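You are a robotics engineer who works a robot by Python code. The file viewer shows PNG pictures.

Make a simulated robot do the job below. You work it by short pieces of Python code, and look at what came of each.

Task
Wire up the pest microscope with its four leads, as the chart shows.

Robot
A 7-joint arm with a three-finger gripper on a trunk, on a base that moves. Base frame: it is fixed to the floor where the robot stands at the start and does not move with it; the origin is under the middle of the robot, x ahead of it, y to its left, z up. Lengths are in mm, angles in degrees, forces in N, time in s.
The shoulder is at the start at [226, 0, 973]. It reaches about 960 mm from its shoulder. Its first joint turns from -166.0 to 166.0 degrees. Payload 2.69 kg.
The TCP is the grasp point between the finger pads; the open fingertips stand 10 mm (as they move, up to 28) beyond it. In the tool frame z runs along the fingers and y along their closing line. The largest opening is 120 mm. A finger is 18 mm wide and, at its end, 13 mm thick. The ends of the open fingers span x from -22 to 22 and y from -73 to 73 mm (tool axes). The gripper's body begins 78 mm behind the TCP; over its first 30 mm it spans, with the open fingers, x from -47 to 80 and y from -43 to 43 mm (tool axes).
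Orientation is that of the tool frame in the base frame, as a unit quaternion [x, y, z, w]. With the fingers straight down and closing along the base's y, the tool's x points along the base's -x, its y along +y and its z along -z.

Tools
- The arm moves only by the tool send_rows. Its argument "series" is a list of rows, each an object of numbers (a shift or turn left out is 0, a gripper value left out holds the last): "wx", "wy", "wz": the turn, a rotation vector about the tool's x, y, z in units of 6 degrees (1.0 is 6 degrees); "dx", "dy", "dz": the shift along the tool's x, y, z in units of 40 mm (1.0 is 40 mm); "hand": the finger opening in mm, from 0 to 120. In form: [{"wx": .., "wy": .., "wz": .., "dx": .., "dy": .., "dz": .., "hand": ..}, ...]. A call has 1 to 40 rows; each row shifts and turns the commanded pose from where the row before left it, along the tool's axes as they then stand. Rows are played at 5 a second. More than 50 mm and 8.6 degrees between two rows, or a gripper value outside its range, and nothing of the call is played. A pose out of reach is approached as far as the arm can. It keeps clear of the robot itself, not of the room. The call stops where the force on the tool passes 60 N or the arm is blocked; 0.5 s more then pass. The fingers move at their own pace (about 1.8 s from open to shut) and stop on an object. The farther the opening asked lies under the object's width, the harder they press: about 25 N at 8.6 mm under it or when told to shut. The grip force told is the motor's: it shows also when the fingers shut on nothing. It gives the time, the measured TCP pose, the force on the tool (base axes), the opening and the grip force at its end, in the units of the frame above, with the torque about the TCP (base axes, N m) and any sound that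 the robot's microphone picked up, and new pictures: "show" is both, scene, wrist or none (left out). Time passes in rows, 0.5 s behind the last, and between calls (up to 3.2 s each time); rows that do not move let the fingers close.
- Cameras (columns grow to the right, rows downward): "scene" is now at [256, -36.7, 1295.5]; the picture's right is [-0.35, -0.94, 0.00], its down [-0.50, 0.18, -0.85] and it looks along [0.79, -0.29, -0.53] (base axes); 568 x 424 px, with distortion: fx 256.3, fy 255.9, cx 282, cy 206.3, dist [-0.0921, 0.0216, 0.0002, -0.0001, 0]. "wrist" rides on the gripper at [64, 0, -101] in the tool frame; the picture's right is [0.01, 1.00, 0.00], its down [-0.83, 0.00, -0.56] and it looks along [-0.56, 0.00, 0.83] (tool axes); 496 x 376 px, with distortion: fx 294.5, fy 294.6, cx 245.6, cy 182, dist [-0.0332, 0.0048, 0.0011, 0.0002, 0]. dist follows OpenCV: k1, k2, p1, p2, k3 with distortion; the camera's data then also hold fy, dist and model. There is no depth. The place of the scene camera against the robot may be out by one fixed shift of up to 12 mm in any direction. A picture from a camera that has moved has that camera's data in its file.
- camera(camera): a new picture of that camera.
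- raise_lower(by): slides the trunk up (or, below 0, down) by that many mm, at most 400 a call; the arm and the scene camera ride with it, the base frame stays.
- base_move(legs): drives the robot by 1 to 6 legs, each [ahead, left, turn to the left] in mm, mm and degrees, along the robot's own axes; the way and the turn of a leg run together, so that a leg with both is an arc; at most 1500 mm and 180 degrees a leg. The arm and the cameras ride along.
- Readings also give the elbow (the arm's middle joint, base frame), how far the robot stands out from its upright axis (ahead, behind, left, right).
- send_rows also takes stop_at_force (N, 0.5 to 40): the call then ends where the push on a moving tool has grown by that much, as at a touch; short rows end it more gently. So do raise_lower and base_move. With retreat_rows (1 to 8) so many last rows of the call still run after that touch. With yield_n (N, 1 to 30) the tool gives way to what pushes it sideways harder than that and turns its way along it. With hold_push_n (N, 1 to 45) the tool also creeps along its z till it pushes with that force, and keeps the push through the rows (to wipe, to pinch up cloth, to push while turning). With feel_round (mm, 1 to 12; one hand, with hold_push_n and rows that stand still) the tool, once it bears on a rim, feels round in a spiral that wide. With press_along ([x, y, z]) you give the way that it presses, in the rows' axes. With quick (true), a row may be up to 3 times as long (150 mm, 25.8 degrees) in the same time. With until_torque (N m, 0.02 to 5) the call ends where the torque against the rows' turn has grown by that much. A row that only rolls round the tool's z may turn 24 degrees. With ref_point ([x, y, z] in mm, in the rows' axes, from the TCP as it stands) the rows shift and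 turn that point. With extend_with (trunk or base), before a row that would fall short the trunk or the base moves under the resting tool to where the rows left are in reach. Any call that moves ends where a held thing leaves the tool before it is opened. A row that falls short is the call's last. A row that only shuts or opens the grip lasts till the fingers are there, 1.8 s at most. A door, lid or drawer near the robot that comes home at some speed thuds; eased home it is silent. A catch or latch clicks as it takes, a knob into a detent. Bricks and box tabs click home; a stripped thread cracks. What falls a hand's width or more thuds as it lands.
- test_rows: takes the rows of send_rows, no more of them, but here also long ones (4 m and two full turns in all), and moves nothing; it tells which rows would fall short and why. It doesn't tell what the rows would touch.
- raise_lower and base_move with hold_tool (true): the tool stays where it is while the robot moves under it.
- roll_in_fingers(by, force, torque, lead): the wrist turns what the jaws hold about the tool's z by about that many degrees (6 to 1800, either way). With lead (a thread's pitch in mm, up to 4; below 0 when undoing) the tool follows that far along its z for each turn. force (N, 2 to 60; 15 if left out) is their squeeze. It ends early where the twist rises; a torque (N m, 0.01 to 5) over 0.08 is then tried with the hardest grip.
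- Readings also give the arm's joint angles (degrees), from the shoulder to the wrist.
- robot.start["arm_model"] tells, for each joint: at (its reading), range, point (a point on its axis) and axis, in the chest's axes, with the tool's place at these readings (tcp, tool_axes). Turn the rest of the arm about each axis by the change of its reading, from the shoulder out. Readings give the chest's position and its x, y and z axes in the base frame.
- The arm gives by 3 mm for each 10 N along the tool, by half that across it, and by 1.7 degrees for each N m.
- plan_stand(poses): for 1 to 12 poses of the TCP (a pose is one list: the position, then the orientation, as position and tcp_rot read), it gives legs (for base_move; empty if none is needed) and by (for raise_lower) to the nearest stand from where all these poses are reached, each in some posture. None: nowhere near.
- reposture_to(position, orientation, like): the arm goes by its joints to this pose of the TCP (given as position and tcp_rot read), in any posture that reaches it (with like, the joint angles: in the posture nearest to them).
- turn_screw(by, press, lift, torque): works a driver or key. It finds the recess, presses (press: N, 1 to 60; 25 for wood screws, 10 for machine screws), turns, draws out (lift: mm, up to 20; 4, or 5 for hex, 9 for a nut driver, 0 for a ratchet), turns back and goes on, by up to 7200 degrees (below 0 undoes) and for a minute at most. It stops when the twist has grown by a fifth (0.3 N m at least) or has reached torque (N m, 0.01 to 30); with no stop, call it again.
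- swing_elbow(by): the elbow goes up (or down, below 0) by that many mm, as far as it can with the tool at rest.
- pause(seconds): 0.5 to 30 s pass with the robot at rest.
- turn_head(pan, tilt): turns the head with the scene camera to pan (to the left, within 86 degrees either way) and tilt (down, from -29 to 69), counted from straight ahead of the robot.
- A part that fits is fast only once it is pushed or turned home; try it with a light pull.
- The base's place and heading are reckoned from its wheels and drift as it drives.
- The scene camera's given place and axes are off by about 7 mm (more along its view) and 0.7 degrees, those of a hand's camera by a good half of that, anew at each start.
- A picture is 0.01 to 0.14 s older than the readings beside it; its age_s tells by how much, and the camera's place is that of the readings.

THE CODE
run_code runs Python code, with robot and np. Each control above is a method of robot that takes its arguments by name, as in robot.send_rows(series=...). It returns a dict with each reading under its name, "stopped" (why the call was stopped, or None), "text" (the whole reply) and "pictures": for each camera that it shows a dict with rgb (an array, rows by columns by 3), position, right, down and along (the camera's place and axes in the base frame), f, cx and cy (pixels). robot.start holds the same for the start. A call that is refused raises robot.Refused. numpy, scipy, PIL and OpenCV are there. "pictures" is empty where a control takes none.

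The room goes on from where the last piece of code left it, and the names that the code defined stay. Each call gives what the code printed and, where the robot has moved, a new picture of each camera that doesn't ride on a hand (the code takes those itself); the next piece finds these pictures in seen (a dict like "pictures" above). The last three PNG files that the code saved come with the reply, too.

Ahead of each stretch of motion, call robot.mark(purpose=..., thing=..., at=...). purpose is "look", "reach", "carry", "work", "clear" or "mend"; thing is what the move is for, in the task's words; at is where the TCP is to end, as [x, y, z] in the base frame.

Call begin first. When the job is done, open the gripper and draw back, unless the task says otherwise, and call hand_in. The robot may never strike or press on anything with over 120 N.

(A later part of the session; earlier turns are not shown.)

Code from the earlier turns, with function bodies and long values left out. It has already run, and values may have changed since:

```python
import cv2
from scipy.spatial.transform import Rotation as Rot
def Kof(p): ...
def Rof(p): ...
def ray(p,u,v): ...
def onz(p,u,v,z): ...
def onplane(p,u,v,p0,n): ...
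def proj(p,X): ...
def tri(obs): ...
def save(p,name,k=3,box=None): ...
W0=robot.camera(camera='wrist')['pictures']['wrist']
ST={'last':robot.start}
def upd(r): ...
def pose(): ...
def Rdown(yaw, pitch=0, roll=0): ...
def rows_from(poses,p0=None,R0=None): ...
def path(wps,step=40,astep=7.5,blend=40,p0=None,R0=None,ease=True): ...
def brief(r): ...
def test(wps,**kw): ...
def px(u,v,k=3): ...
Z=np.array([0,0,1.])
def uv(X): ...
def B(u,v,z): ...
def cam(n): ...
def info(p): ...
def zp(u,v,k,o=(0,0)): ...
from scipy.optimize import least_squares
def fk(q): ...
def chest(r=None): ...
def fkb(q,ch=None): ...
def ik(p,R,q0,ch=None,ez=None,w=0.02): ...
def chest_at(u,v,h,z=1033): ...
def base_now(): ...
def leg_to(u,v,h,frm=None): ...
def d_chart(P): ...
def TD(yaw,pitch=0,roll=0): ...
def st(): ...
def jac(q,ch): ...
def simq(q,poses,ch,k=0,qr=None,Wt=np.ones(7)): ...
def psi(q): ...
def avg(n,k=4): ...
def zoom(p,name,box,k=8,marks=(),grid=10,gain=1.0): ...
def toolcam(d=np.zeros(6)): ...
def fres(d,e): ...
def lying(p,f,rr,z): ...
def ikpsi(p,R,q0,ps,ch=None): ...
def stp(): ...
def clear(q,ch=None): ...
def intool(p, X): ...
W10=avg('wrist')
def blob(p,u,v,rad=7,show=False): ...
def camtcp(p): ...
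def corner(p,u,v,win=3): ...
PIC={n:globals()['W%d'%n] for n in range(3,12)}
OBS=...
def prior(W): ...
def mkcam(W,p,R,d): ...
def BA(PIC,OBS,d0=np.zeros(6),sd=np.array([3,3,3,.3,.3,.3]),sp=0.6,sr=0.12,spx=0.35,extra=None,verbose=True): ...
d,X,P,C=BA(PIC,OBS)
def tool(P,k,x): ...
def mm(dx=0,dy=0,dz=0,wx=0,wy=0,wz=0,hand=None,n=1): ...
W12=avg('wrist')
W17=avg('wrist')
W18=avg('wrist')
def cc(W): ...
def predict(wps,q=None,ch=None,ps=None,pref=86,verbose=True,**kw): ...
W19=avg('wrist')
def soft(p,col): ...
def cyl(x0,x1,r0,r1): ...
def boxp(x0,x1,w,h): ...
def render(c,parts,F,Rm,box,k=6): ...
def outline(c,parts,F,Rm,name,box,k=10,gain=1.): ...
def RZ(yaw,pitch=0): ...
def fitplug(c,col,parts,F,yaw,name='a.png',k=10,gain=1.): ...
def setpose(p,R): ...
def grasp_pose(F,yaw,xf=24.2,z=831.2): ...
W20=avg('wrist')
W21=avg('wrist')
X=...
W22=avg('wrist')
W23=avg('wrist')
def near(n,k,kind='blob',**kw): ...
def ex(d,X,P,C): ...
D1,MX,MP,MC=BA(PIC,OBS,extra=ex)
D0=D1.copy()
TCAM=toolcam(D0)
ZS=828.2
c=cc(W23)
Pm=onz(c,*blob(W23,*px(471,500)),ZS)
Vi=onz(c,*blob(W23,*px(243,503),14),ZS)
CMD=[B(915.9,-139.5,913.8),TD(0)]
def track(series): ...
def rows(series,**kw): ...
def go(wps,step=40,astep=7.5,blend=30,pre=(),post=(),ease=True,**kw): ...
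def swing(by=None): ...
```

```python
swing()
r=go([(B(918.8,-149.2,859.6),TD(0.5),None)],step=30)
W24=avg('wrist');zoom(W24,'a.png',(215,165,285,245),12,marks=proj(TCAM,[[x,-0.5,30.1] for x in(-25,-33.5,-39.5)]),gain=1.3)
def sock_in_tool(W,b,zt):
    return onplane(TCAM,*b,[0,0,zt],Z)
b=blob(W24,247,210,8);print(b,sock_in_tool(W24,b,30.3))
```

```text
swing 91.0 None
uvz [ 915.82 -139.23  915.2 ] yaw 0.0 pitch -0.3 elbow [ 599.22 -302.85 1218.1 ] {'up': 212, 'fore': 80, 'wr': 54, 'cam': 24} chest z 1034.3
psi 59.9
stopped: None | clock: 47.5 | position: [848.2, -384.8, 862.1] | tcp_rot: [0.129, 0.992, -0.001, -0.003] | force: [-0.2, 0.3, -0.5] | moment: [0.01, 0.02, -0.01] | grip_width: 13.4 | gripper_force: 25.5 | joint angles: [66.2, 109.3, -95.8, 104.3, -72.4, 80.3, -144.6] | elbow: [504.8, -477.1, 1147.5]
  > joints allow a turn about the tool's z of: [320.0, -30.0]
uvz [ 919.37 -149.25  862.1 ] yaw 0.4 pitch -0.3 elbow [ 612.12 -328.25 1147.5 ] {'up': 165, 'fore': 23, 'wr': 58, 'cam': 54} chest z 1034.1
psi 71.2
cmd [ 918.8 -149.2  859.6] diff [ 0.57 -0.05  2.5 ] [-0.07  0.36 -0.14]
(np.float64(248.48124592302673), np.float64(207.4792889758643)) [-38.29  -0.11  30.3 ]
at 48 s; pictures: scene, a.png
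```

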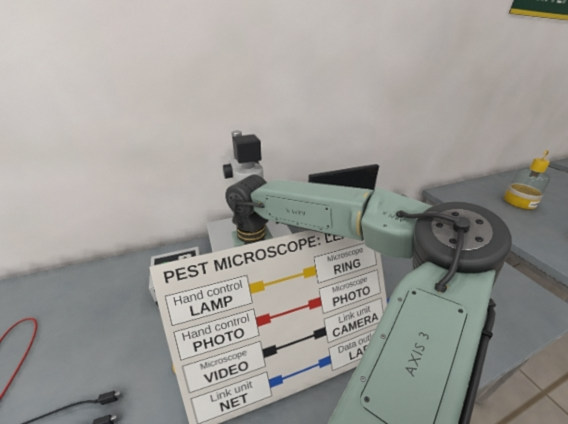

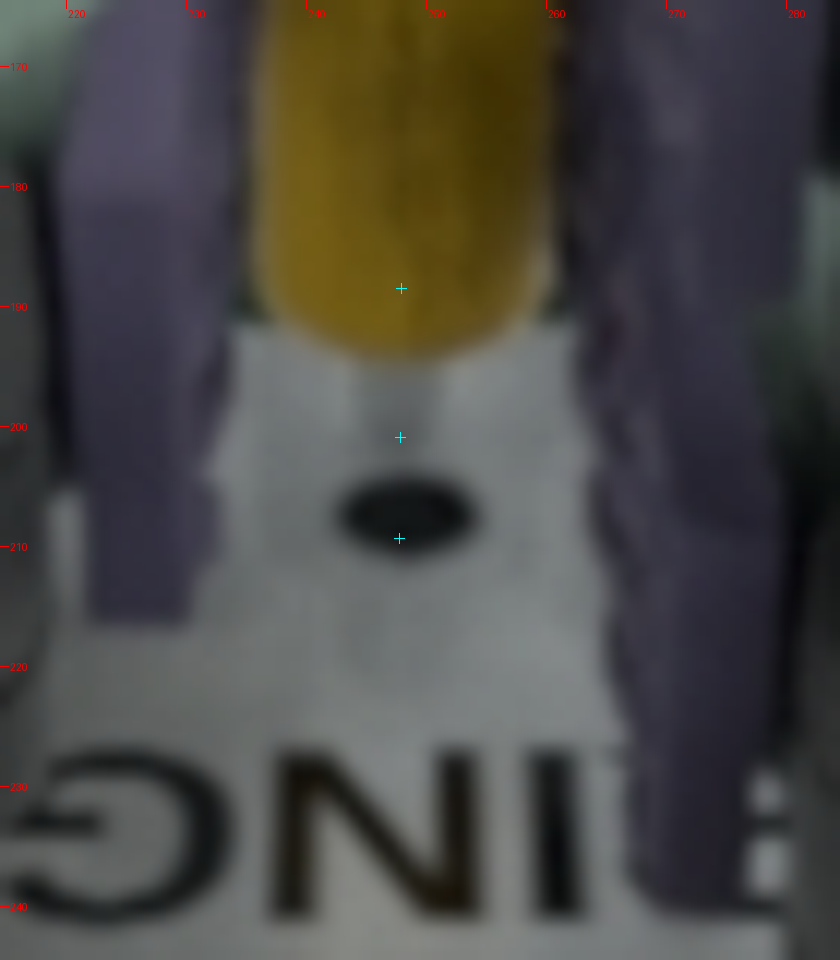

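```python
STAND={k:0 for k in range(3,23)};STAND.update({23:1,24:1});PIC[24]=W24
def BA(PIC,OBS,d0=np.zeros(6),sd=np.array([3,3,3,.3,.3,.3]),sp=0.7,sr=0.12,spx=0.25,extra=None,verbose=True,show=None):
    ks=sorted({k for o in OBS.values() for k in o});ns=list(OBS);pr={k:prior(PIC[k]) for k in ks};nst=max(STAND[k] for k in ks)
    X0=[MX[n] if n in MX else tri([(mkcam(PIC[k],*pr[k],d0),*o) for k,o in OBS[n].items()])[0] for n in ns]
    def un(x):
        d=x[:6];so=np.r_[np.zeros((1,3)),x[6:6+3*nst].reshape(-1,3)];o=6+3*nst;e=x[o:o+6*len(ks)].reshape(-1,6);X=x[o+6*len(ks):].reshape(-1,3);P={}
        for i,k in enumerate(ks):
            s=so[STAND[k]];Q=Rot.from_euler('z',s[2],degrees=True);c0=B(950,-150,0)
            P[k]=(Q.apply(pr[k][0]+e[i,:3]-c0)+c0+[s[0],s[1],0],Q*Rot.from_rotvec(e[i,3:],degrees=True)*pr[k][1])
        return d,e,dict(zip(ns,X)),P,{k:mkcam(PIC[k],*P[k],d) for k in ks},so
    by={k:[n for n in ns if k in OBS[n]] for k in ks}
    def f(x):
        d,e,X,P,C,so=un(x);r=[(d-d0)/sd,(e/np.array([sp]*3+[sr]*3)).ravel(),(np.diff(so,axis=0)/[5,5,.3]).ravel()]
        for k in ks: r.append((proj(C[k],[X[n] for n in by[k]])-[OBS[n][k] for n in by[k]]).ravel()/spx)
        if extra: r.append(np.atleast_1d(extra(d,X,P,C)))
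        return np.concatenate(r)
    s=least_squares(f,np.r_[D0,np.zeros(3*nst+6*len(ks)),np.ravel(X0)],loss='soft_l1',f_scale=2.0,x_scale='jac',max_nfev=15)
    d,e,X,P,C,so=un(s.x)
    if verbose:
        print('mount',d,'cost %.1f'%(2*s.cost),'stands',[(uv([a,b,0])[:2],round(c,2)) for a,b,c in so[1:]])
        for n in ns:
            if show is None or any(k in OBS[n] for k in show): print(n,uv(X[n]),[round(float(np.linalg.norm(proj(C[k],X[n])[0]-o)),1) for k,o in OBS[n].items()])
        for k in (show or ks): print(k,uv(P[k][0]),e[ks.index(k)])
    return d,X,P,C
MX['PHOTOm']=Pm;MX['VIDEO']=Vi
OBS['PHOTOm']={23:blob(W23,*px(471,500)),24:near('PHOTOm',24)};OBS['VIDEO']={23:blob(W23,*px(243,503),14),24:near('VIDEO',24,rad=18)}
OBS['RING'][24]=b
OBS['plus'][23]=blob(W23,*px(1331,822),9);OBS['blackFR'][23]=corner(W23,*px(1305,632))
OBS['bandML'][23]=near('bandML',23,'c');OBS['bandML'][24]=near('bandML',24,'c')
print(uv(camtcp(W24)[0]))
zoom(W24,'a.png',(0,130,496,320),3,grid=50,marks=[o[24] for o in OBS.values() if 24 in o])
_,MX,MP,MC=BA(PIC,OBS,extra=ex,show=[23,24]);print(tool(MP,24,MX['RING']),tool(MP,7,MX['yF']))
```

```text
[ 917.97 -149.57  860.18]
mount [-1.4  -2.09 -1.33  0.24 -0.01  0.22] cost 79.9 stands [(array([ 1.  , -1.29]), np.float64(-0.05))]
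RING [ 959.34 -150.52  827.87] [0.1, 0.1, 0.1, 0.1]
blackFR [973.79 -14.58 862.07] [0.2, 0.2, 0.2, 0.1, 0.3]
bandML [959.19 -62.94 810.49] [0.3, 0.1, 0.3, 0.2, 0.2, 0.0, 0.1, 0.1, 0.1]
plus [1040.69   16.4   861.48] [0.3, 0.2, 2.0, 0.4, 0.1, 0.2]
PHOTOm [ 960.87 -209.19  826.93] [0.1, 0.1]
VIDEO [ 961.25 -267.24  827.45] [0.0, 0.0]
23 [ 916.32 -140.84  915.25] [ 0.17 -0.13  0.09  0.01 -0.12  0.  ]
24 [ 919.49 -150.62  861.19] [-0.16  0.1   0.06  0.04 -0.01 -0.01]
[-40.03  -0.05  33.12] [-24.61  -0.28  30.47]
at 48 s; pictures: a.png
```

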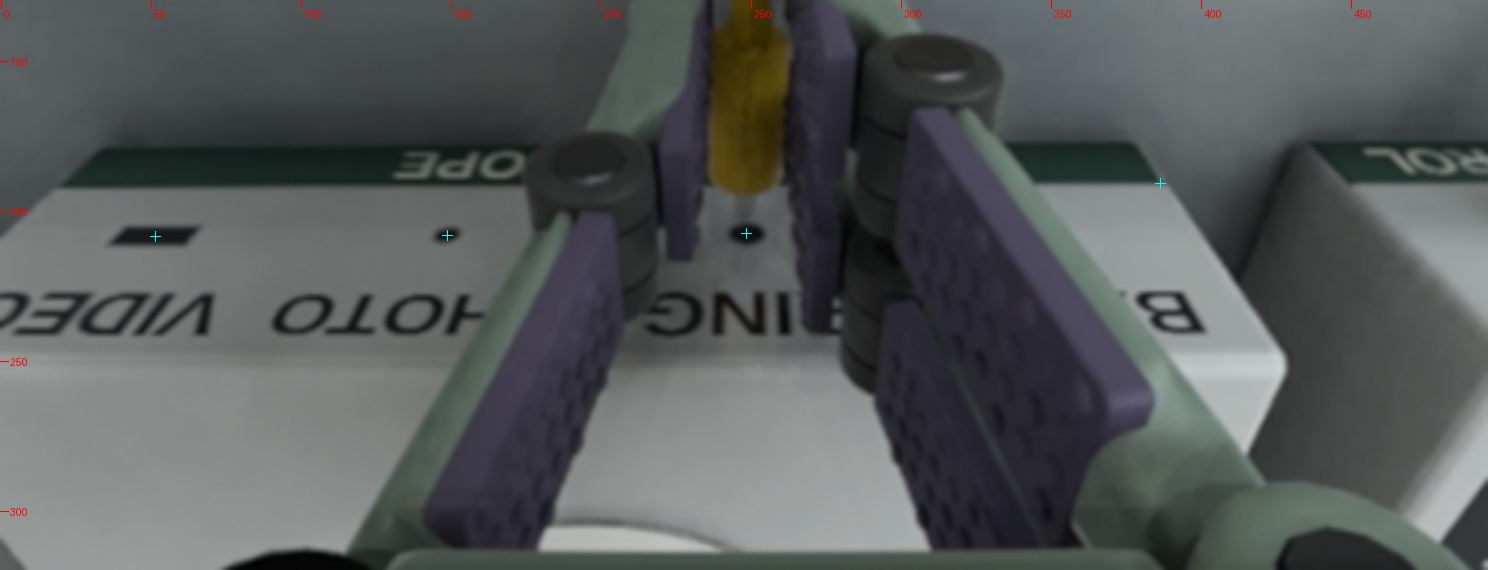

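```python
print(uv(camtcp(W20)[0]),uv(camtcp(W21)[0]))
robot.mark(purpose='work',thing='yellow plug into microscope RING',at=B(934,-149,858).round().tolist())
r=rows(mm(dx=-8.3,dy=0.5,dz=1.7))
W25=avg('wrist');zoom(W25,'a.png',(215,165,285,245),12,gain=1.5)
```

```text
[1014.57  181.26  829.83] [1015.76  180.05  829.96]
stopped: None | clock: 48.2 | position: [855.0, -386.1, 860.8] | tcp_rot: [0.129, 0.992, -0.001, -0.003] | force: [-0.4, 1.0, -0.2] | moment: [0.02, 0.01, 0.04] | grip_width: 13.4 | gripper_force: 25.2 | joint angles: [65.1, 109.0, -96.2, 102.8, -72.5, 80.5, -145.0] | elbow: [512.3, -476.8, 1146.9]
  > joints allow a turn about the tool's z of: [320.0, -30.0]
uvz [ 926.27 -148.72  860.8 ] yaw 0.4 pitch -0.3 elbow [ 619.28 -326.   1146.9 ] {'up': 159, 'fore': 23, 'wr': 65, 'cam': 60} chest z 1034.1
psi 71.3
cmd [ 927.1  -148.63  857.9 ] diff [-0.82 -0.09  2.9 ] [-0.07  0.36 -0.14]
at 48 s; pictures: scene, a.png
```

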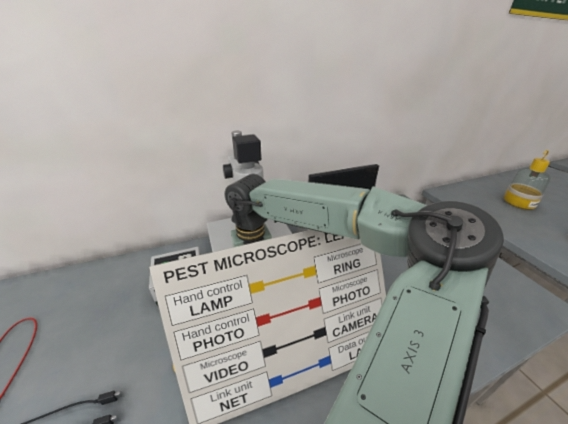

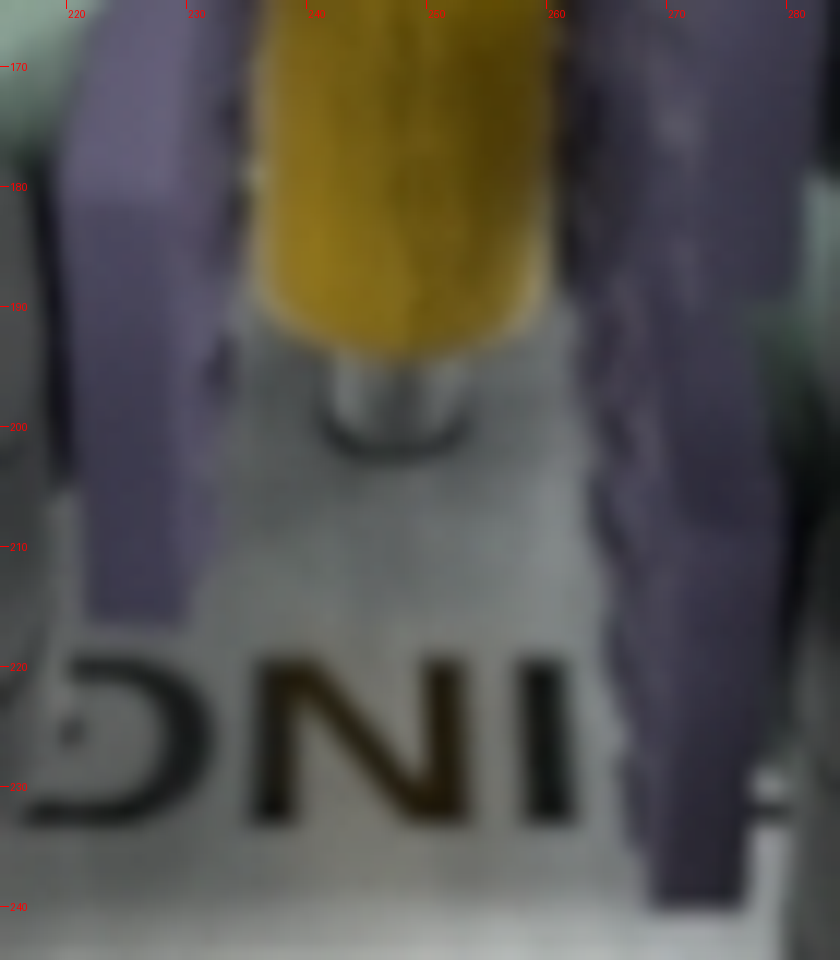

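```python
r=rows(mm(dx=-13,n=2))
W26=avg('wrist');zoom(W26,'a.png',(215,165,285,245),8,gain=1.5)
```

```text
stopped: None | clock: 49.1 | position: [862.7, -388.1, 859.0] | tcp_rot: [0.129, 0.992, -0.002, -0.009] | force: [-11.7, 2.8, 1.1] | moment: [0.08, 0.21, 0.03] | grip_width: 13.4 | gripper_force: 24.9 | joint angles: [63.3, 108.6, -96.8, 100.2, -72.3, 81.5, -145.9] | elbow: [520.4, -475.1, 1145.0]
  > joints allow a turn about the tool's z of: [320.0, -20.0]
  > heard: snap
uvz [ 934.23 -148.63  859.  ] yaw 0.4 pitch -1.0 elbow [ 626.66 -322.24 1145.  ] {'up': 150, 'fore': 22, 'wr': 76, 'cam': 69} chest z 1032.9
psi 71.4
cmd [ 940.09 -148.51  857.9 ] diff [-5.87 -0.12  1.1 ] [-0.1   1.05 -0.14]
at 49 s; pictures: scene, a.png
```

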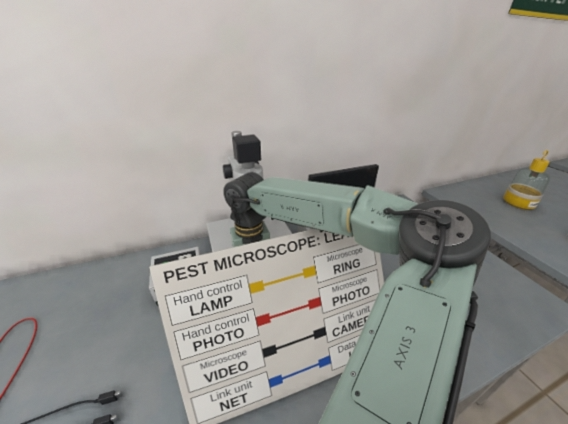

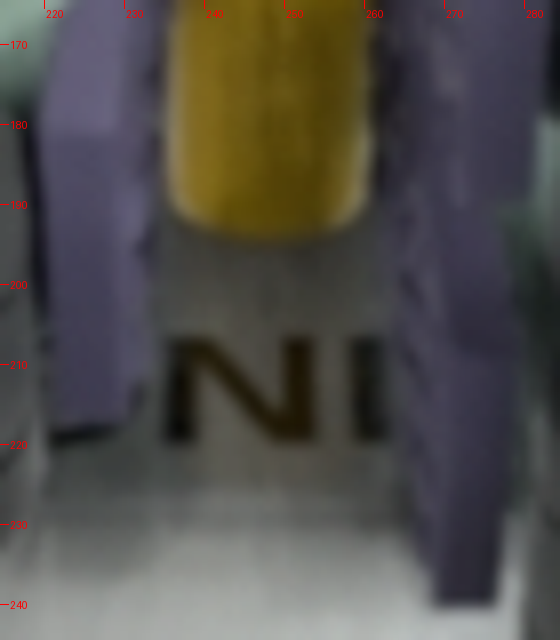

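```python
r=rows(mm(dx=6.0)+[{},{}])
W27=avg('wrist');zoom(W27,'a.png',(215,165,285,245),8,gain=1.5)
c=cc(W0)
o=(230,195)
F1,d1,y1=lying(c,zp(465,175,8,o),zp(425,300,8,o),799);F2,d2,y2=lying(c,zp(695,205,8,o),zp(648,335,8,o),799)
for vb in (-32,130,230,300):
    ch=chest_at(215,vb,0,1032);o_=[]
    for n,(u,v,z,yaw,j7) in dict(red=(665,400,831,-200,110),blk=(745,205,831,-90,0),PHh=(917,70,858,0,-140)).items():
        for ps in (66,84):
            x,e=ikpsi(B(u,v,z),TD(yaw),np.array([30,110,-95,110,-70,80,j7]),ps,ch);c_=clear(x,ch);print(vb,n,ps,x.round(),f"fore {c_['fore']:.0f} up {c_['up']:.0f}")
```

```text
stopped: None | clock: 49.8 | position: [862.4, -388.0, 858.6] | tcp_rot: [0.13, 0.992, -0.002, -0.003] | force: [1.3, -1.7, -1.2] | moment: [-0.03, 0.01, 0.0] | grip_width: 13.4 | gripper_force: 25.3 | joint angles: [63.9, 108.7, -96.5, 101.2, -72.7, 80.7, -145.4] | elbow: [517.5, -476.6, 1143.9]
  > mean force: [0.32, -1.11, -1.24]
  > joints allow a turn about the tool's z of: [320.0, -30.0]
uvz [ 933.91 -148.62  858.6 ] yaw 0.2 pitch -0.3 elbow [ 624.25 -324.45 1143.9 ] {'up': 150, 'fore': 22, 'wr': 74, 'cam': 70} chest z 1032.5
psi 71.4
cmd [ 934.1  -148.57  857.9 ] diff [-0.18 -0.05  0.7 ] [-0.18  0.37 -0.25]
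front [612.7  383.27 799.  ] len 28.7 yaw -174.3
front [608.84 423.17 799.  ] len 30.4 yaw -172.9
-32 red 66 [ -11.  112. -102.  107.  -72.   74.  132.] fore 63 up 61
-32 red 84 [ -9.  97. -90. 107. -83.  88. 136.] fore -9 up -11
-32 blk 66 [ 25. 114. -96. 127. -74.  71.   8.] fore 37 up 74
-32 blk 84 [ 26.  98. -88. 127. -83.  87.  11.] fore -23 up -15
-32 PHh 66 [  41.  113.  -99.  106.  -69.   76. -119.] fore 43 up 92
-32 PHh 84 [  41.   99.  -88.  106.  -81.   90. -115.] fore -13 up 30
130 red 66 [ 16. 114. -95. 133. -75.  71. 133.] fore 82 up 80
130 red 84 [ 17.  98. -87. 133. -82.  87. 136.] fore -7 up -9
130 blk 66 [ 57. 115. -92. 140. -75.  70. -10.] fore 73 up 148
130 blk 84 [ 57.  98. -86. 140. -82.  87.  -7.] fore 41 up 82
130 PHh 66 [  61.  114.  -99.  107.  -69.   76. -138.] fore 30 up 155
130 PHh 84 [  62.   99.  -88.  107.  -81.   90. -134.] fore -3 up 108
230 red 66 [ 37. 115. -90. 145. -75.  70. 126.] fore 104 up 102
230 red 84 [ 36.  98. -85. 145. -82.  86. 129.] fore 15 up 13
230 blk 66 [ 76. 115. -92. 141. -75.  70. -28.] fore 107 up 230
230 blk 84 [ 76.  98. -86. 141. -82.  87. -25.] fore 84 up 174
230 PHh 66 [  69.  113. -100.  103.  -69.   76. -151.] fore 24 up 190
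230 PHh 84 [  70.   99.  -88.  103.  -81.   90. -148.] fore -4 up 150
300 red 66 [ 54. 115. -88. 151. -75.  69. 115.] fore 142 up 144
300 red 84 [ 52.  98. -84. 151. -81.  86. 119.] fore 68 up 66
300 blk 66 [ 88. 115. -93. 139. -75.  70. -42.] fore 127 up 277
300 blk 84 [ 87.  98. -86. 139. -82.  87. -39.] fore 111 up 234
300 PHh 66 [  73.  112. -101.   97.  -69.   77. -161.] fore 21 up 205
300 PHh 84 [  75.   99.  -89.   97.  -81.   90. -158.] fore -4 up 169
at 50 s; pictures: scene, a.png
```

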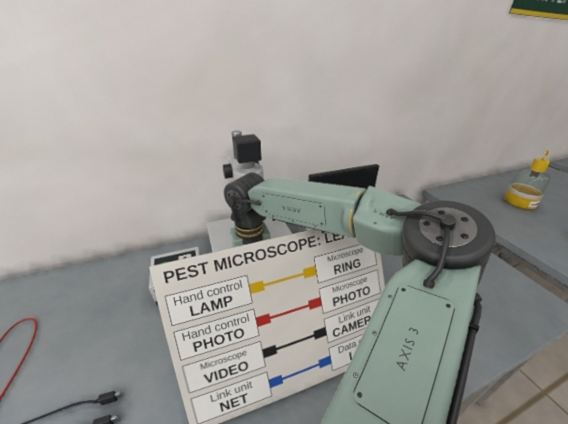

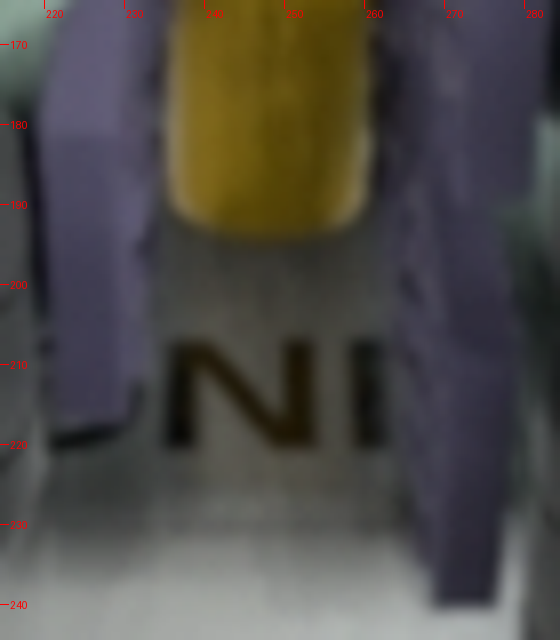

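```python
r=rows(mm(dx=1.2)+[{},{}])
W27=avg('wrist');zoom(W27,'a.png',(215,165,285,245),8,gain=1.5)
G=F1-24*d1
w=[(B(924,-149,915),TD(0),None),(B(917,-100,918),TD(0),None),(B(917,110,925),TD(0),None),(B(800,290,945),TD(-90),None),(np.r_[G[:2],930],TD(y1),26)]
predict(w,step=45,pref=86,astep=8);predict(w,step=45,pref=92,astep=8);
```

```text
stopped: None | clock: 50.5 | position: [862.4, -387.9, 858.5] | tcp_rot: [0.13, 0.992, -0.003, 0.0] | force: [5.2, -3.8, -2.4] | moment: [-0.06, -0.07, -0.03] | grip_width: 13.4 | gripper_force: 24.8 | joint angles: [64.1, 108.8, -96.5, 101.4, -72.8, 80.6, -145.2] | elbow: [513.7, -479.5, 1144.5]
  > mean force: [5.18, -3.54, -2.6]
  > joints allow a turn about the tool's z of: [320.0, -30.0]
uvz [ 933.89 -148.52  858.5 ] yaw 0.2 pitch 0.0 elbow [ 621.34 -328.24 1144.5 ] {'up': 151, 'fore': 22, 'wr': 73, 'cam': 69} chest z 1032.5
psi 71.4
cmd [ 932.9  -148.58  857.9 ] diff [0.99 0.06 0.6 ] [-0.34  0.04 -0.25]
end [ -9. 103. -79. 108. -75.  96. 114.] psi 86 min {'up': 12, 'fore': 14, 'wr': 55, 'cam': 22, 'lim': 16, 'err': 0}
end [-10.  98. -76. 108. -78. 101. 115.] psi 92 min {'up': -16, 'fore': -14, 'wr': 55, 'cam': 22, 'lim': 13, 'err': 0}
at 51 s; pictures: scene, a.png
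```

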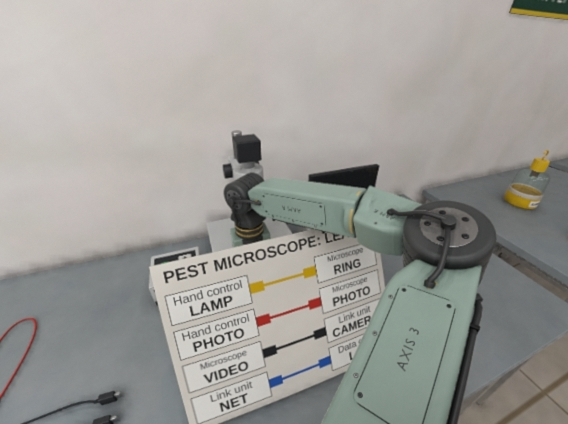

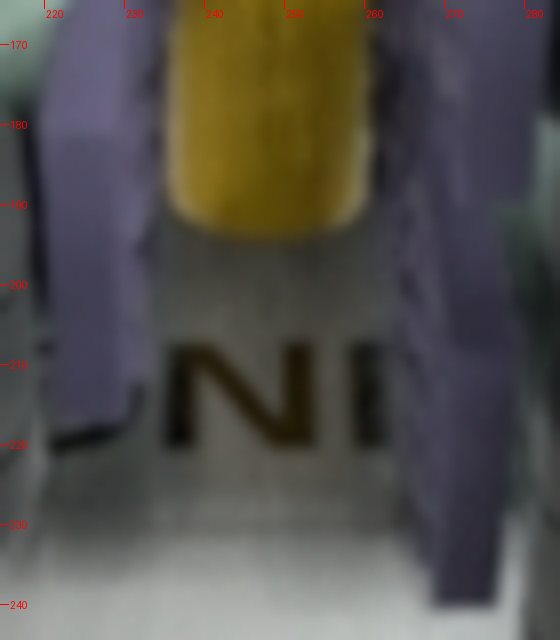

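```python
w=[(B(924,-149,912),TD(0),None),(B(917,-100,915),TD(0),None),(B(920,40,925),TD(0),None),(B(925,130,975),TD(-12),None),(B(790,300,1010),TD(-95),26),(np.r_[G[:2],985],TD(y1),26)]
predict(w,step=45,pref=86,astep=8);q=predict(w,step=45,pref=92,astep=8)
robot.mark(purpose='clear',thing='yellow plug in RING',at=B(924,-149,912).round().tolist())
r=rows(mm(dx=-1.2)+[dict(hand=28)])
```

```text
end [-10. 106. -74. 104. -70. 100. 112.] psi 86 min {'up': 40, 'fore': 28, 'wr': 56, 'cam': 23, 'lim': 13, 'err': 0}
end [-11. 102. -71. 104. -73. 105. 114.] psi 92 min {'up': 15, 'fore': 11, 'wr': 56, 'cam': 23, 'lim': 8, 'err': 0}
stopped: None | clock: 51.4 | position: [861.8, -388.3, 859.8] | tcp_rot: [0.13, 0.992, -0.003, 0.0] | force: [-0.5, 0.7, 0.6] | moment: [0.01, 0.01, 0.03] | grip_width: 27.7 | gripper_force: 0.0 | joint angles: [64.2, 108.8, -96.4, 101.5, -72.8, 80.6, -145.2] | elbow: [517.2, -476.9, 1145.4]
  > joints allow a turn about the tool's z of: [320.0, -30.0]
uvz [ 933.41 -149.06  859.8 ] yaw 0.2 pitch 0.0 elbow [ 624.04 -324.81 1145.4 ] {'up': 152, 'fore': 22, 'wr': 72, 'cam': 68} chest z 1032.6
psi 71.4
cmd [ 934.1  -148.57  857.9 ] diff [-0.68 -0.5   1.9 ] [-0.34  0.04 -0.25]
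at 51 s; pictures: scene
```

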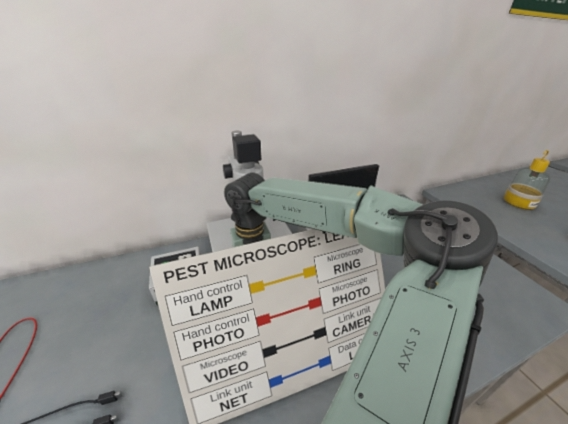

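```python
CMD[0]=CMD[0]+[0,0,1.3]
robot.mark(purpose='reach',thing='red lead',at=np.r_[G[:2],830].round().tolist())
r=go(w,step=45,astep=8,blend=40)
W28=avg('wrist');save(W28,'a.png',3);zoom(W24,'b.png',(25,190,165,250),9,gain=1.4)
```

```text
stopped: None | clock: 57.7 | position: [718.1, 207.3, 983.6] | tcp_rot: [0.996, -0.085, -0.001, 0.004] | force: [0.2, 0.1, 0.1] | moment: [0.0, 0.02, 0.02] | grip_width: 26.1 | gripper_force: 0.0 | joint angles: [-8.5, 112.5, -79.4, 103.3, -65.2, 94.8, 109.8] | elbow: [745.2, -148.4, 1178.2]
  > joints allow a turn about the tool's z of: [60.0, -280.0]
uvz [638.75 388.12 983.6 ] yaw -174.6 pitch 0.1 elbow [ 758.06   51.93 1178.2 ] {'up': 76, 'fore': 79, 'wr': 335, 'cam': 356} chest z 1032.6
psi 77.9
cmd [636.58 385.65 985.  ] diff [ 2.17  2.47 -1.4 ] [-0.45  0.15 -0.28]
at 58 s; pictures: scene, a.png, b.png
```

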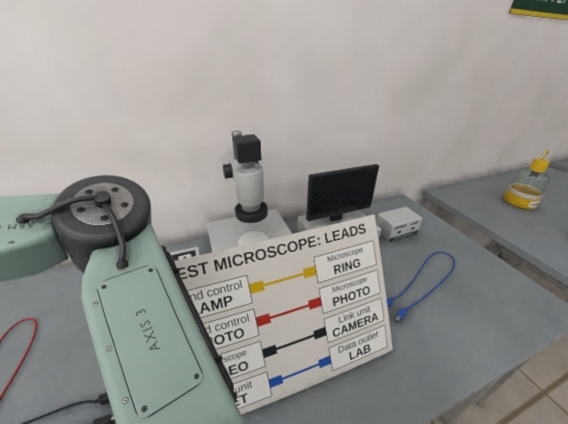

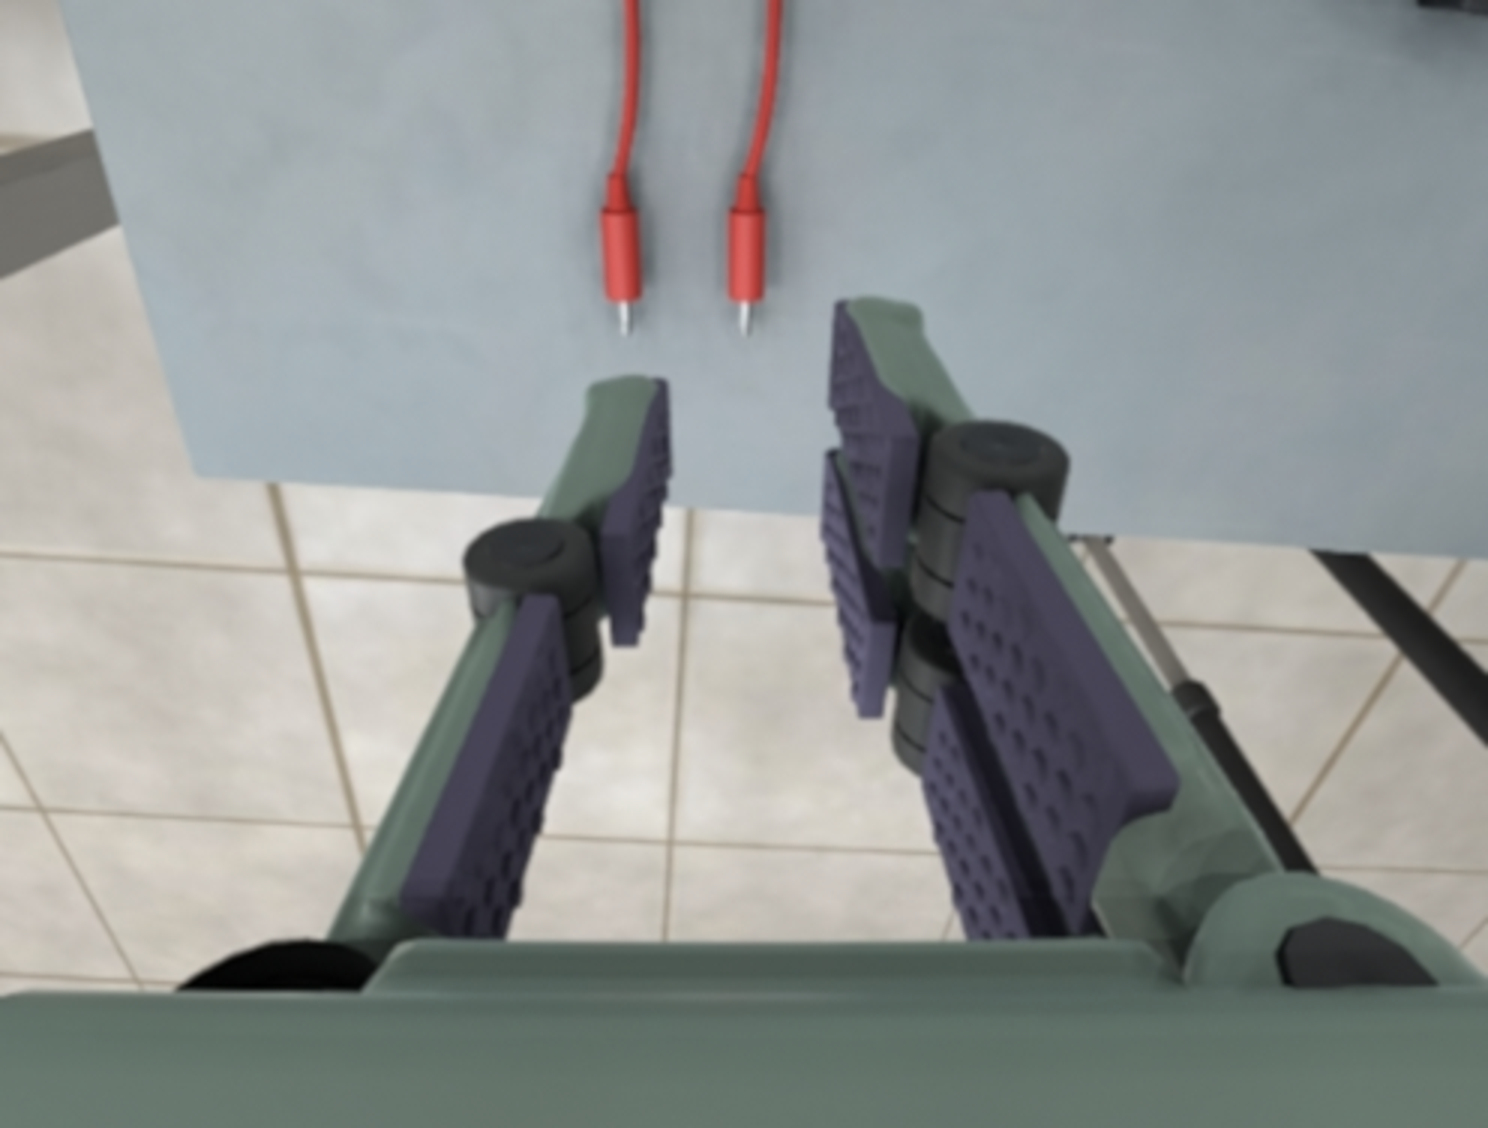

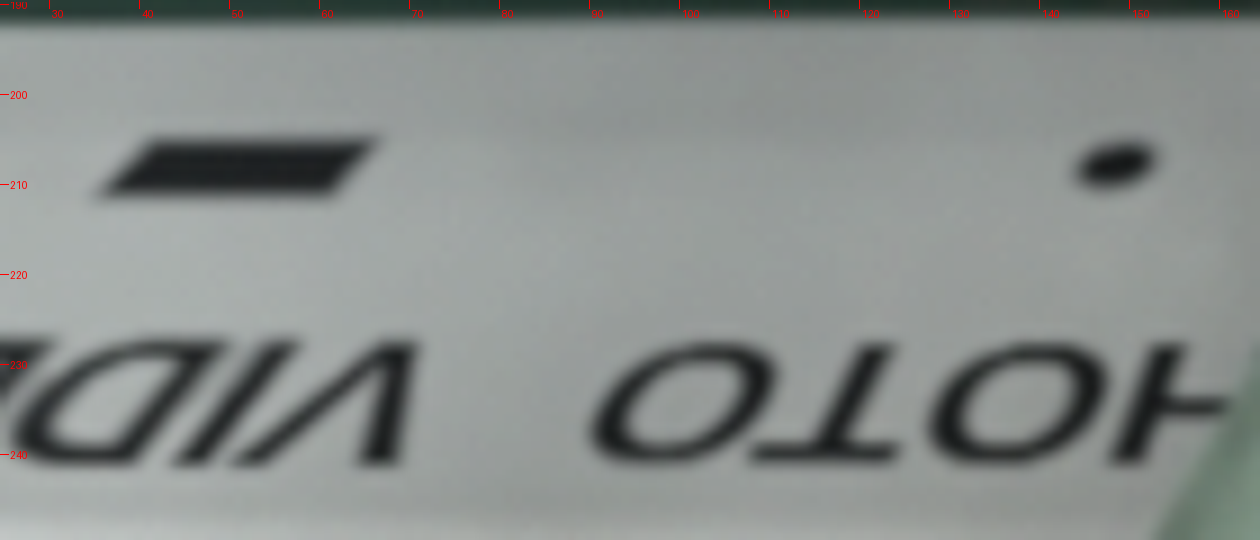

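```python
S28=seen['scene']
HIST=[]
def sync(W=None,verbose=False):
    ms=[pose()]+([camtcp(W)] if W is not None else [])
    for m in ms: HIST.append([CMD[0].copy(),CMD[1],m[0],m[1]])
    H=HIST[-14:];c0=CMD[0].copy();wts=0.85**np.arange(len(H))[::-1]
    def f(x):
        Q=Rot.from_rotvec(x[3:],degrees=True)
        return np.concatenate([np.sqrt(w_)*np.r_[(Q.apply(a-c0)+c0+x[:3]-m)/0.9,(Q*A*M.inv()).as_rotvec(degrees=True)/0.2] for (a,A,m,M),w_ in zip(H,wts)])
    x=least_squares(f,np.zeros(6)).x;Q=Rot.from_rotvec(x[3:],degrees=True)
    for h in HIST: h[0]=Q.apply(h[0]-c0)+c0+x[:3];h[1]=Q*h[1]
    CMD[0]=c0+x[:3];CMD[1]=Q*CMD[1]
    print('sync',uv(x[:3]),x[3:],'->',uv(CMD[0]))
HIST.append([B(918.8,-149.2,860.9),TD(0.5),*prior(W24)]);HIST.append([B(927.1,-148.63,859.2),TD(0.5),*prior(W25)])
sync(W28)
def cs(W): return mkcam(W,CMD[0],CMD[1],D0)
c=cs(W28);F,d,yaw=lying(c,px(746,297),px(747,209),799)
RP=[cyl(-28,0,5.5,5.5),cyl(-38,-28,2.6,3.4)]
F,d,yaw=fitplug(c,'r',RP,F,yaw,k=14)
print(uv(onz(c,*px(745,334),799)))
```

```text
sync [ 2.01  1.33 -1.71] [-0.3   0.29 -0.24] -> [638.59 386.98 983.29]
front [613.   382.33 799.  ] len 27.9 yaw -174.8
fit front [614.1 382.5 799. ] yaw -175.1 res 34.1
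[600.4  381.37 799.  ]
at 58 s; pictures: a.png
```

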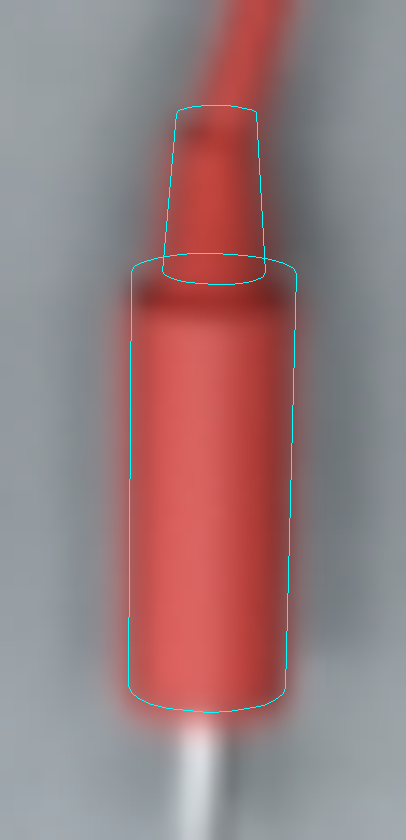

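```python
F=B(613,382.3,799);yaw=-175
def grasp_pose(F,yaw,xf=24.8,z=830.5):
    R=TD(yaw); p=F-R.apply([-xf,-0.3,0]); p[2]=z; return p,R
p,R=grasp_pose(F,yaw)
swing()
predict([(p,R,None)],step=42)
r=go([(p,R,None)],step=42)
W29=avg('wrist');sync(W29);zoom(W29,'a.png',(205,100,295,230),7,marks=proj(TCAM,[[x,-0.3,31.3] for x in(-24.8,3.2)]))
```

```text
swing 48.0 None
uvz [637.05 387.14 984.  ] yaw -174.5 pitch 0.1 elbow [ 740.21   42.84 1218.3 ] {'up': 120, 'fore': 125, 'wr': 334, 'cam': 356} chest z 1033.7
psi 67.6
end [ -8.  98. -91. 112. -83.  86. 115.] psi 83 min {'up': -9, 'fore': -7, 'wr': 308, 'cam': 342, 'lim': 7, 'err': 0}
stopped: None | clock: 60.0 | position: [715.1, 207.7, 833.8] | tcp_rot: [0.996, -0.089, -0.001, -0.001] | force: [-0.2, 0.8, 0.1] | moment: [0.0, 0.03, -0.03] | grip_width: 26.1 | gripper_force: 0.1 | joint angles: [-8.8, 101.9, -92.9, 111.4, -79.9, 82.9, 114.5] | elbow: [769.8, -147.7, 1103.3]
  > joints allow a turn about the tool's z of: [60.0, -280.0]
uvz [635.75 387.72 833.8 ] yaw -175.0 pitch 0.1 elbow [ 781.61   59.05 1103.3 ] {'up': 8, 'fore': 10, 'wr': 310, 'cam': 344} chest z 1033.3
psi 78.5
cmd [637.73 384.16 830.5 ] diff [-1.98  3.56  3.3 ] [ 0.12  0.1  -0.03]
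sync [-1.04  1.13  1.59] [0.13 0.05 0.02] -> [636.7  385.29 832.09]
at 60 s; pictures: scene, a.png
```

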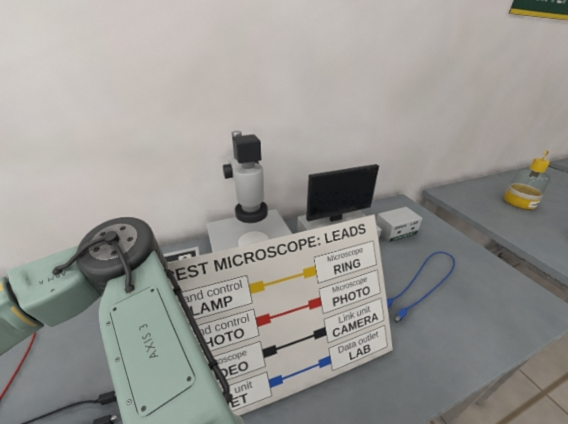

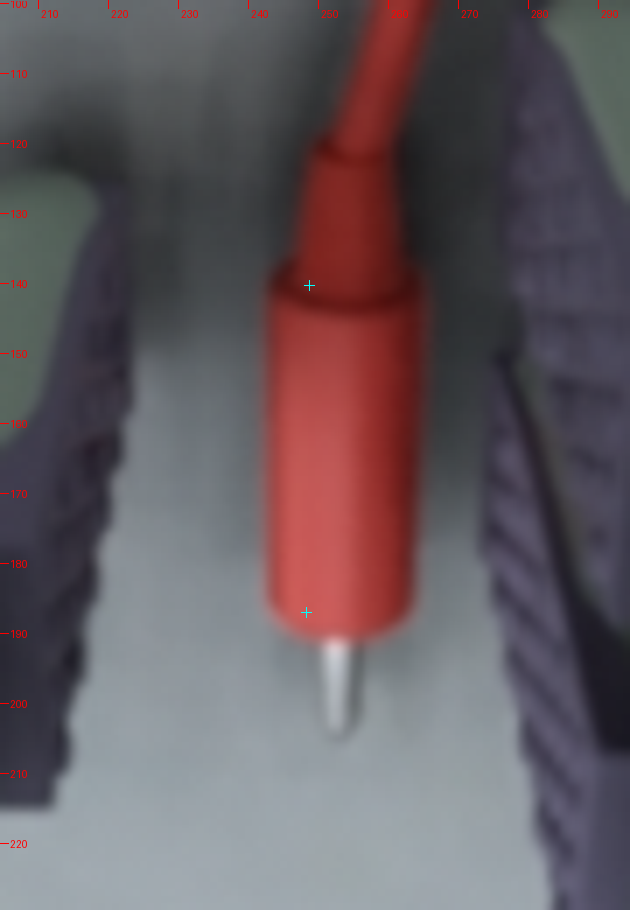

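```python
S29=seen['scene']
def shift(a,b,box):
    A_=cv2.cvtColor(a['rgb'],cv2.COLOR_RGB2GRAY).astype(np.float32)[box[1]:box[3],box[0]:box[2]];B_=cv2.cvtColor(b['rgb'],cv2.COLOR_RGB2GRAY).astype(np.float32)[box[1]:box[3],box[0]:box[2]]
    M=np.eye(2,3,dtype=np.float32);cv2.findTransformECC(A_,B_,M,cv2.MOTION_TRANSLATION,(3,100,1e-6),None,3);return M[:,2]
print('chart',shift(S28,S29,(235,245,300,330)),shift(S28,S29,(300,225,385,360)),'scope',shift(S28,S29,(215,125,280,225)))
swing()
W30=avg('wrist');zoom(W30,'a.png',(205,100,295,230),7,marks=proj(TCAM,[[x,-0.3,31.3] for x in(-24.8,3.2)]));print(uv(camtcp(W29)[0]),uv(camtcp(W30)[0]),shift(W29,W30,(235,110,272,210)))
```

```text
chart [0.03 0.13] [-0.03  0.12] scope [0.01 0.1 ]
swing 109.0 None
uvz [635.94 387.77 834.1 ] yaw -175.0 pitch 0.0 elbow [ 736.42   69.79 1212.3 ] {'up': 119, 'fore': 123, 'wr': 310, 'cam': 344} chest z 1033.8
psi 54.8
[635.63 385.47 832.93] [635.79 385.59 833.22] [0.31 0.13]
at 61 s; pictures: scene, a.png
```

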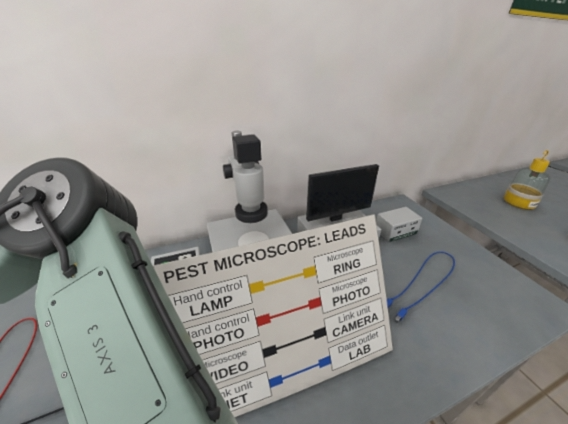

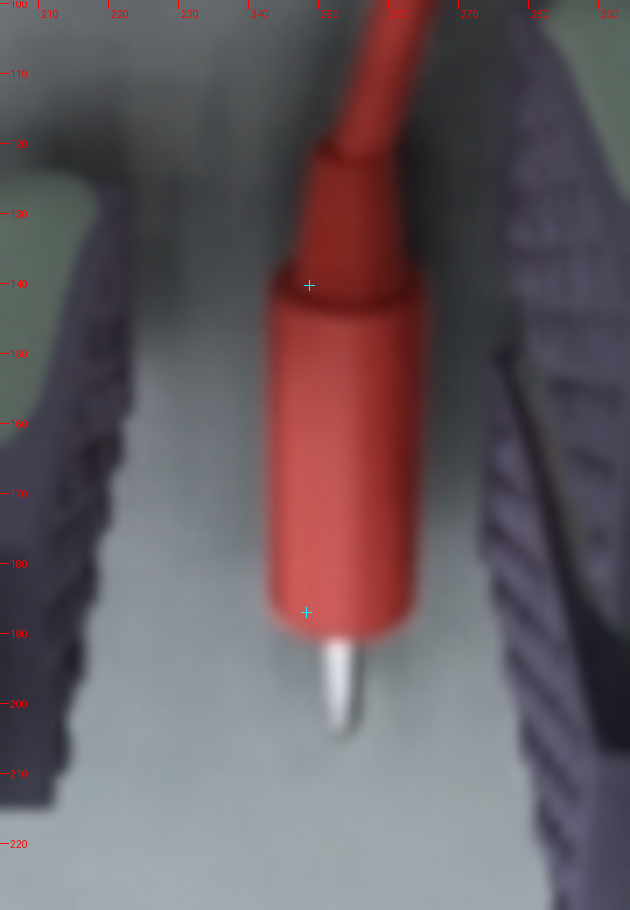

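```python
r=rows(mm(dx=-1.1,dy=2.8,dz=2.3,hand=20)+[dict(hand=0),{}])
W31=avg('wrist');sync(W31);zoom(W31,'a.png',(205,100,295,230),7,marks=proj(TCAM,[[x,-0.3,31.5] for x in(-24.8,3.2,-38.8)]),gain=1.3);print(uv(camtcp(W31)[0]))
w=[(B(645,380,900),TD(-172),None),(B(760,310,985),TD(-110),None),(B(900,170,965),TD(-25),None),(B(914,72,925),TD(0),None)]
predict(w,step=40,pref=84,astep=8);predict(w,step=40,pref=90,astep=8);
```

```text
stopped: None | clock: 62.2 | position: [712.7, 203.1, 831.8] | tcp_rot: [0.996, -0.089, 0.0, -0.002] | force: [1.0, 0.5, 2.2] | moment: [0.0, 0.0, -0.03] | grip_width: 12.3 | gripper_force: 24.7 | joint angles: [-11.8, 120.1, -106.8, 112.3, -66.1, 64.8, 109.4] | elbow: [732.1, -128.9, 1205.8]
  > mean force: [0.79, 0.79, 2.37]
  > joints allow a turn about the tool's z of: [60.0, -280.0]
uvz [634.64 382.65 831.8 ] yaw -175.0 pitch 0.0 elbow [ 740.31   67.32 1205.8 ] {'up': 110, 'fore': 114, 'wr': 307, 'cam': 341} chest z 1033.1
psi 56.1
cmd [635.84 382.41 829.79] diff [-1.2   0.24  2.01] [ 0.1  -0.07 -0.05]
sync [-0.07 -0.08  0.72] [ 0.05 -0.01 -0.01] -> [635.77 382.33 830.51]
[636.45 381.62 831.27]
end [  41.  104.  -82.  104.  -75.   94. -116.] psi 84 min {'up': 42, 'fore': 31, 'wr': 60, 'cam': 29, 'lim': 5, 'err': 0}
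end [  40.   99.  -78.  104.  -78.   99. -115.] psi 90 min {'up': 16, 'fore': 9, 'wr': 60, 'cam': 29, 'lim': 5, 'err': 0}
at 62 s; pictures: scene, a.png
```

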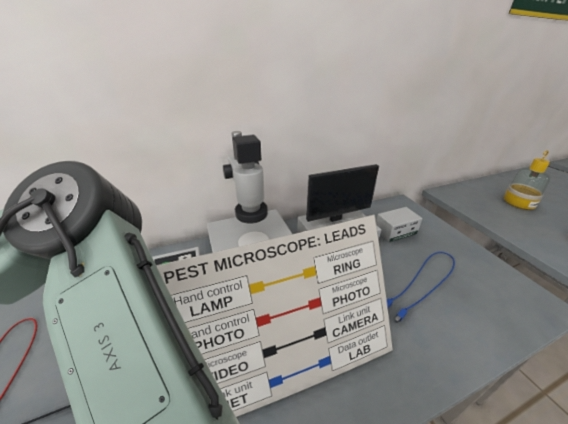

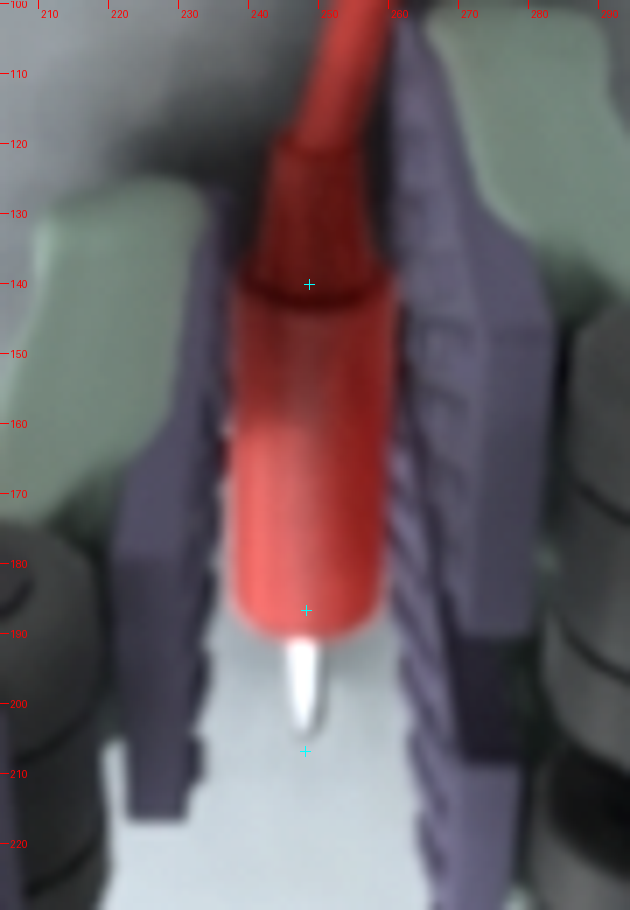

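```python
robot.mark(purpose='carry',thing='red lead to hand control PHOTO',at=B(912,72,859).round().tolist())
w[-1]=(B(912,72,925),TD(0.5),None)
r=go(w,step=40,astep=8,blend=40)
W32=avg('wrist');sync(W32);save(W32,'a.png',3)
```

```text
stopped: None | clock: 67.7 | position: [899.8, -170.8, 923.2] | tcp_rot: [0.13, 0.992, -0.001, 0.0] | force: [-0.4, -0.6, -1.1] | moment: [-0.02, 0.0, 0.0] | grip_width: 12.3 | gripper_force: 25.1 | joint angles: [40.3, 98.0, -77.8, 103.7, -79.1, 100.0, -115.0] | elbow: [650.3, -418.8, 1093.1]
  > joints allow a turn about the tool's z of: [290.0, -50.0]
uvz [913.13  70.8  923.2 ] yaw 0.2 pitch 0.0 elbow [ 737.28 -233.89 1093.1 ] {'up': 27, 'fore': 4, 'wr': 60, 'cam': 28} chest z 1033.3
psi 91.2
cmd [912.  72. 925.] diff [ 1.13 -1.2  -1.8 ] [-0.11  0.01 -0.25]
sync [ 0.38 -0.42 -0.39] [ 0.01  0.06 -0.03] -> [912.38  71.58 924.61]
at 68 s; pictures: scene, a.png
```

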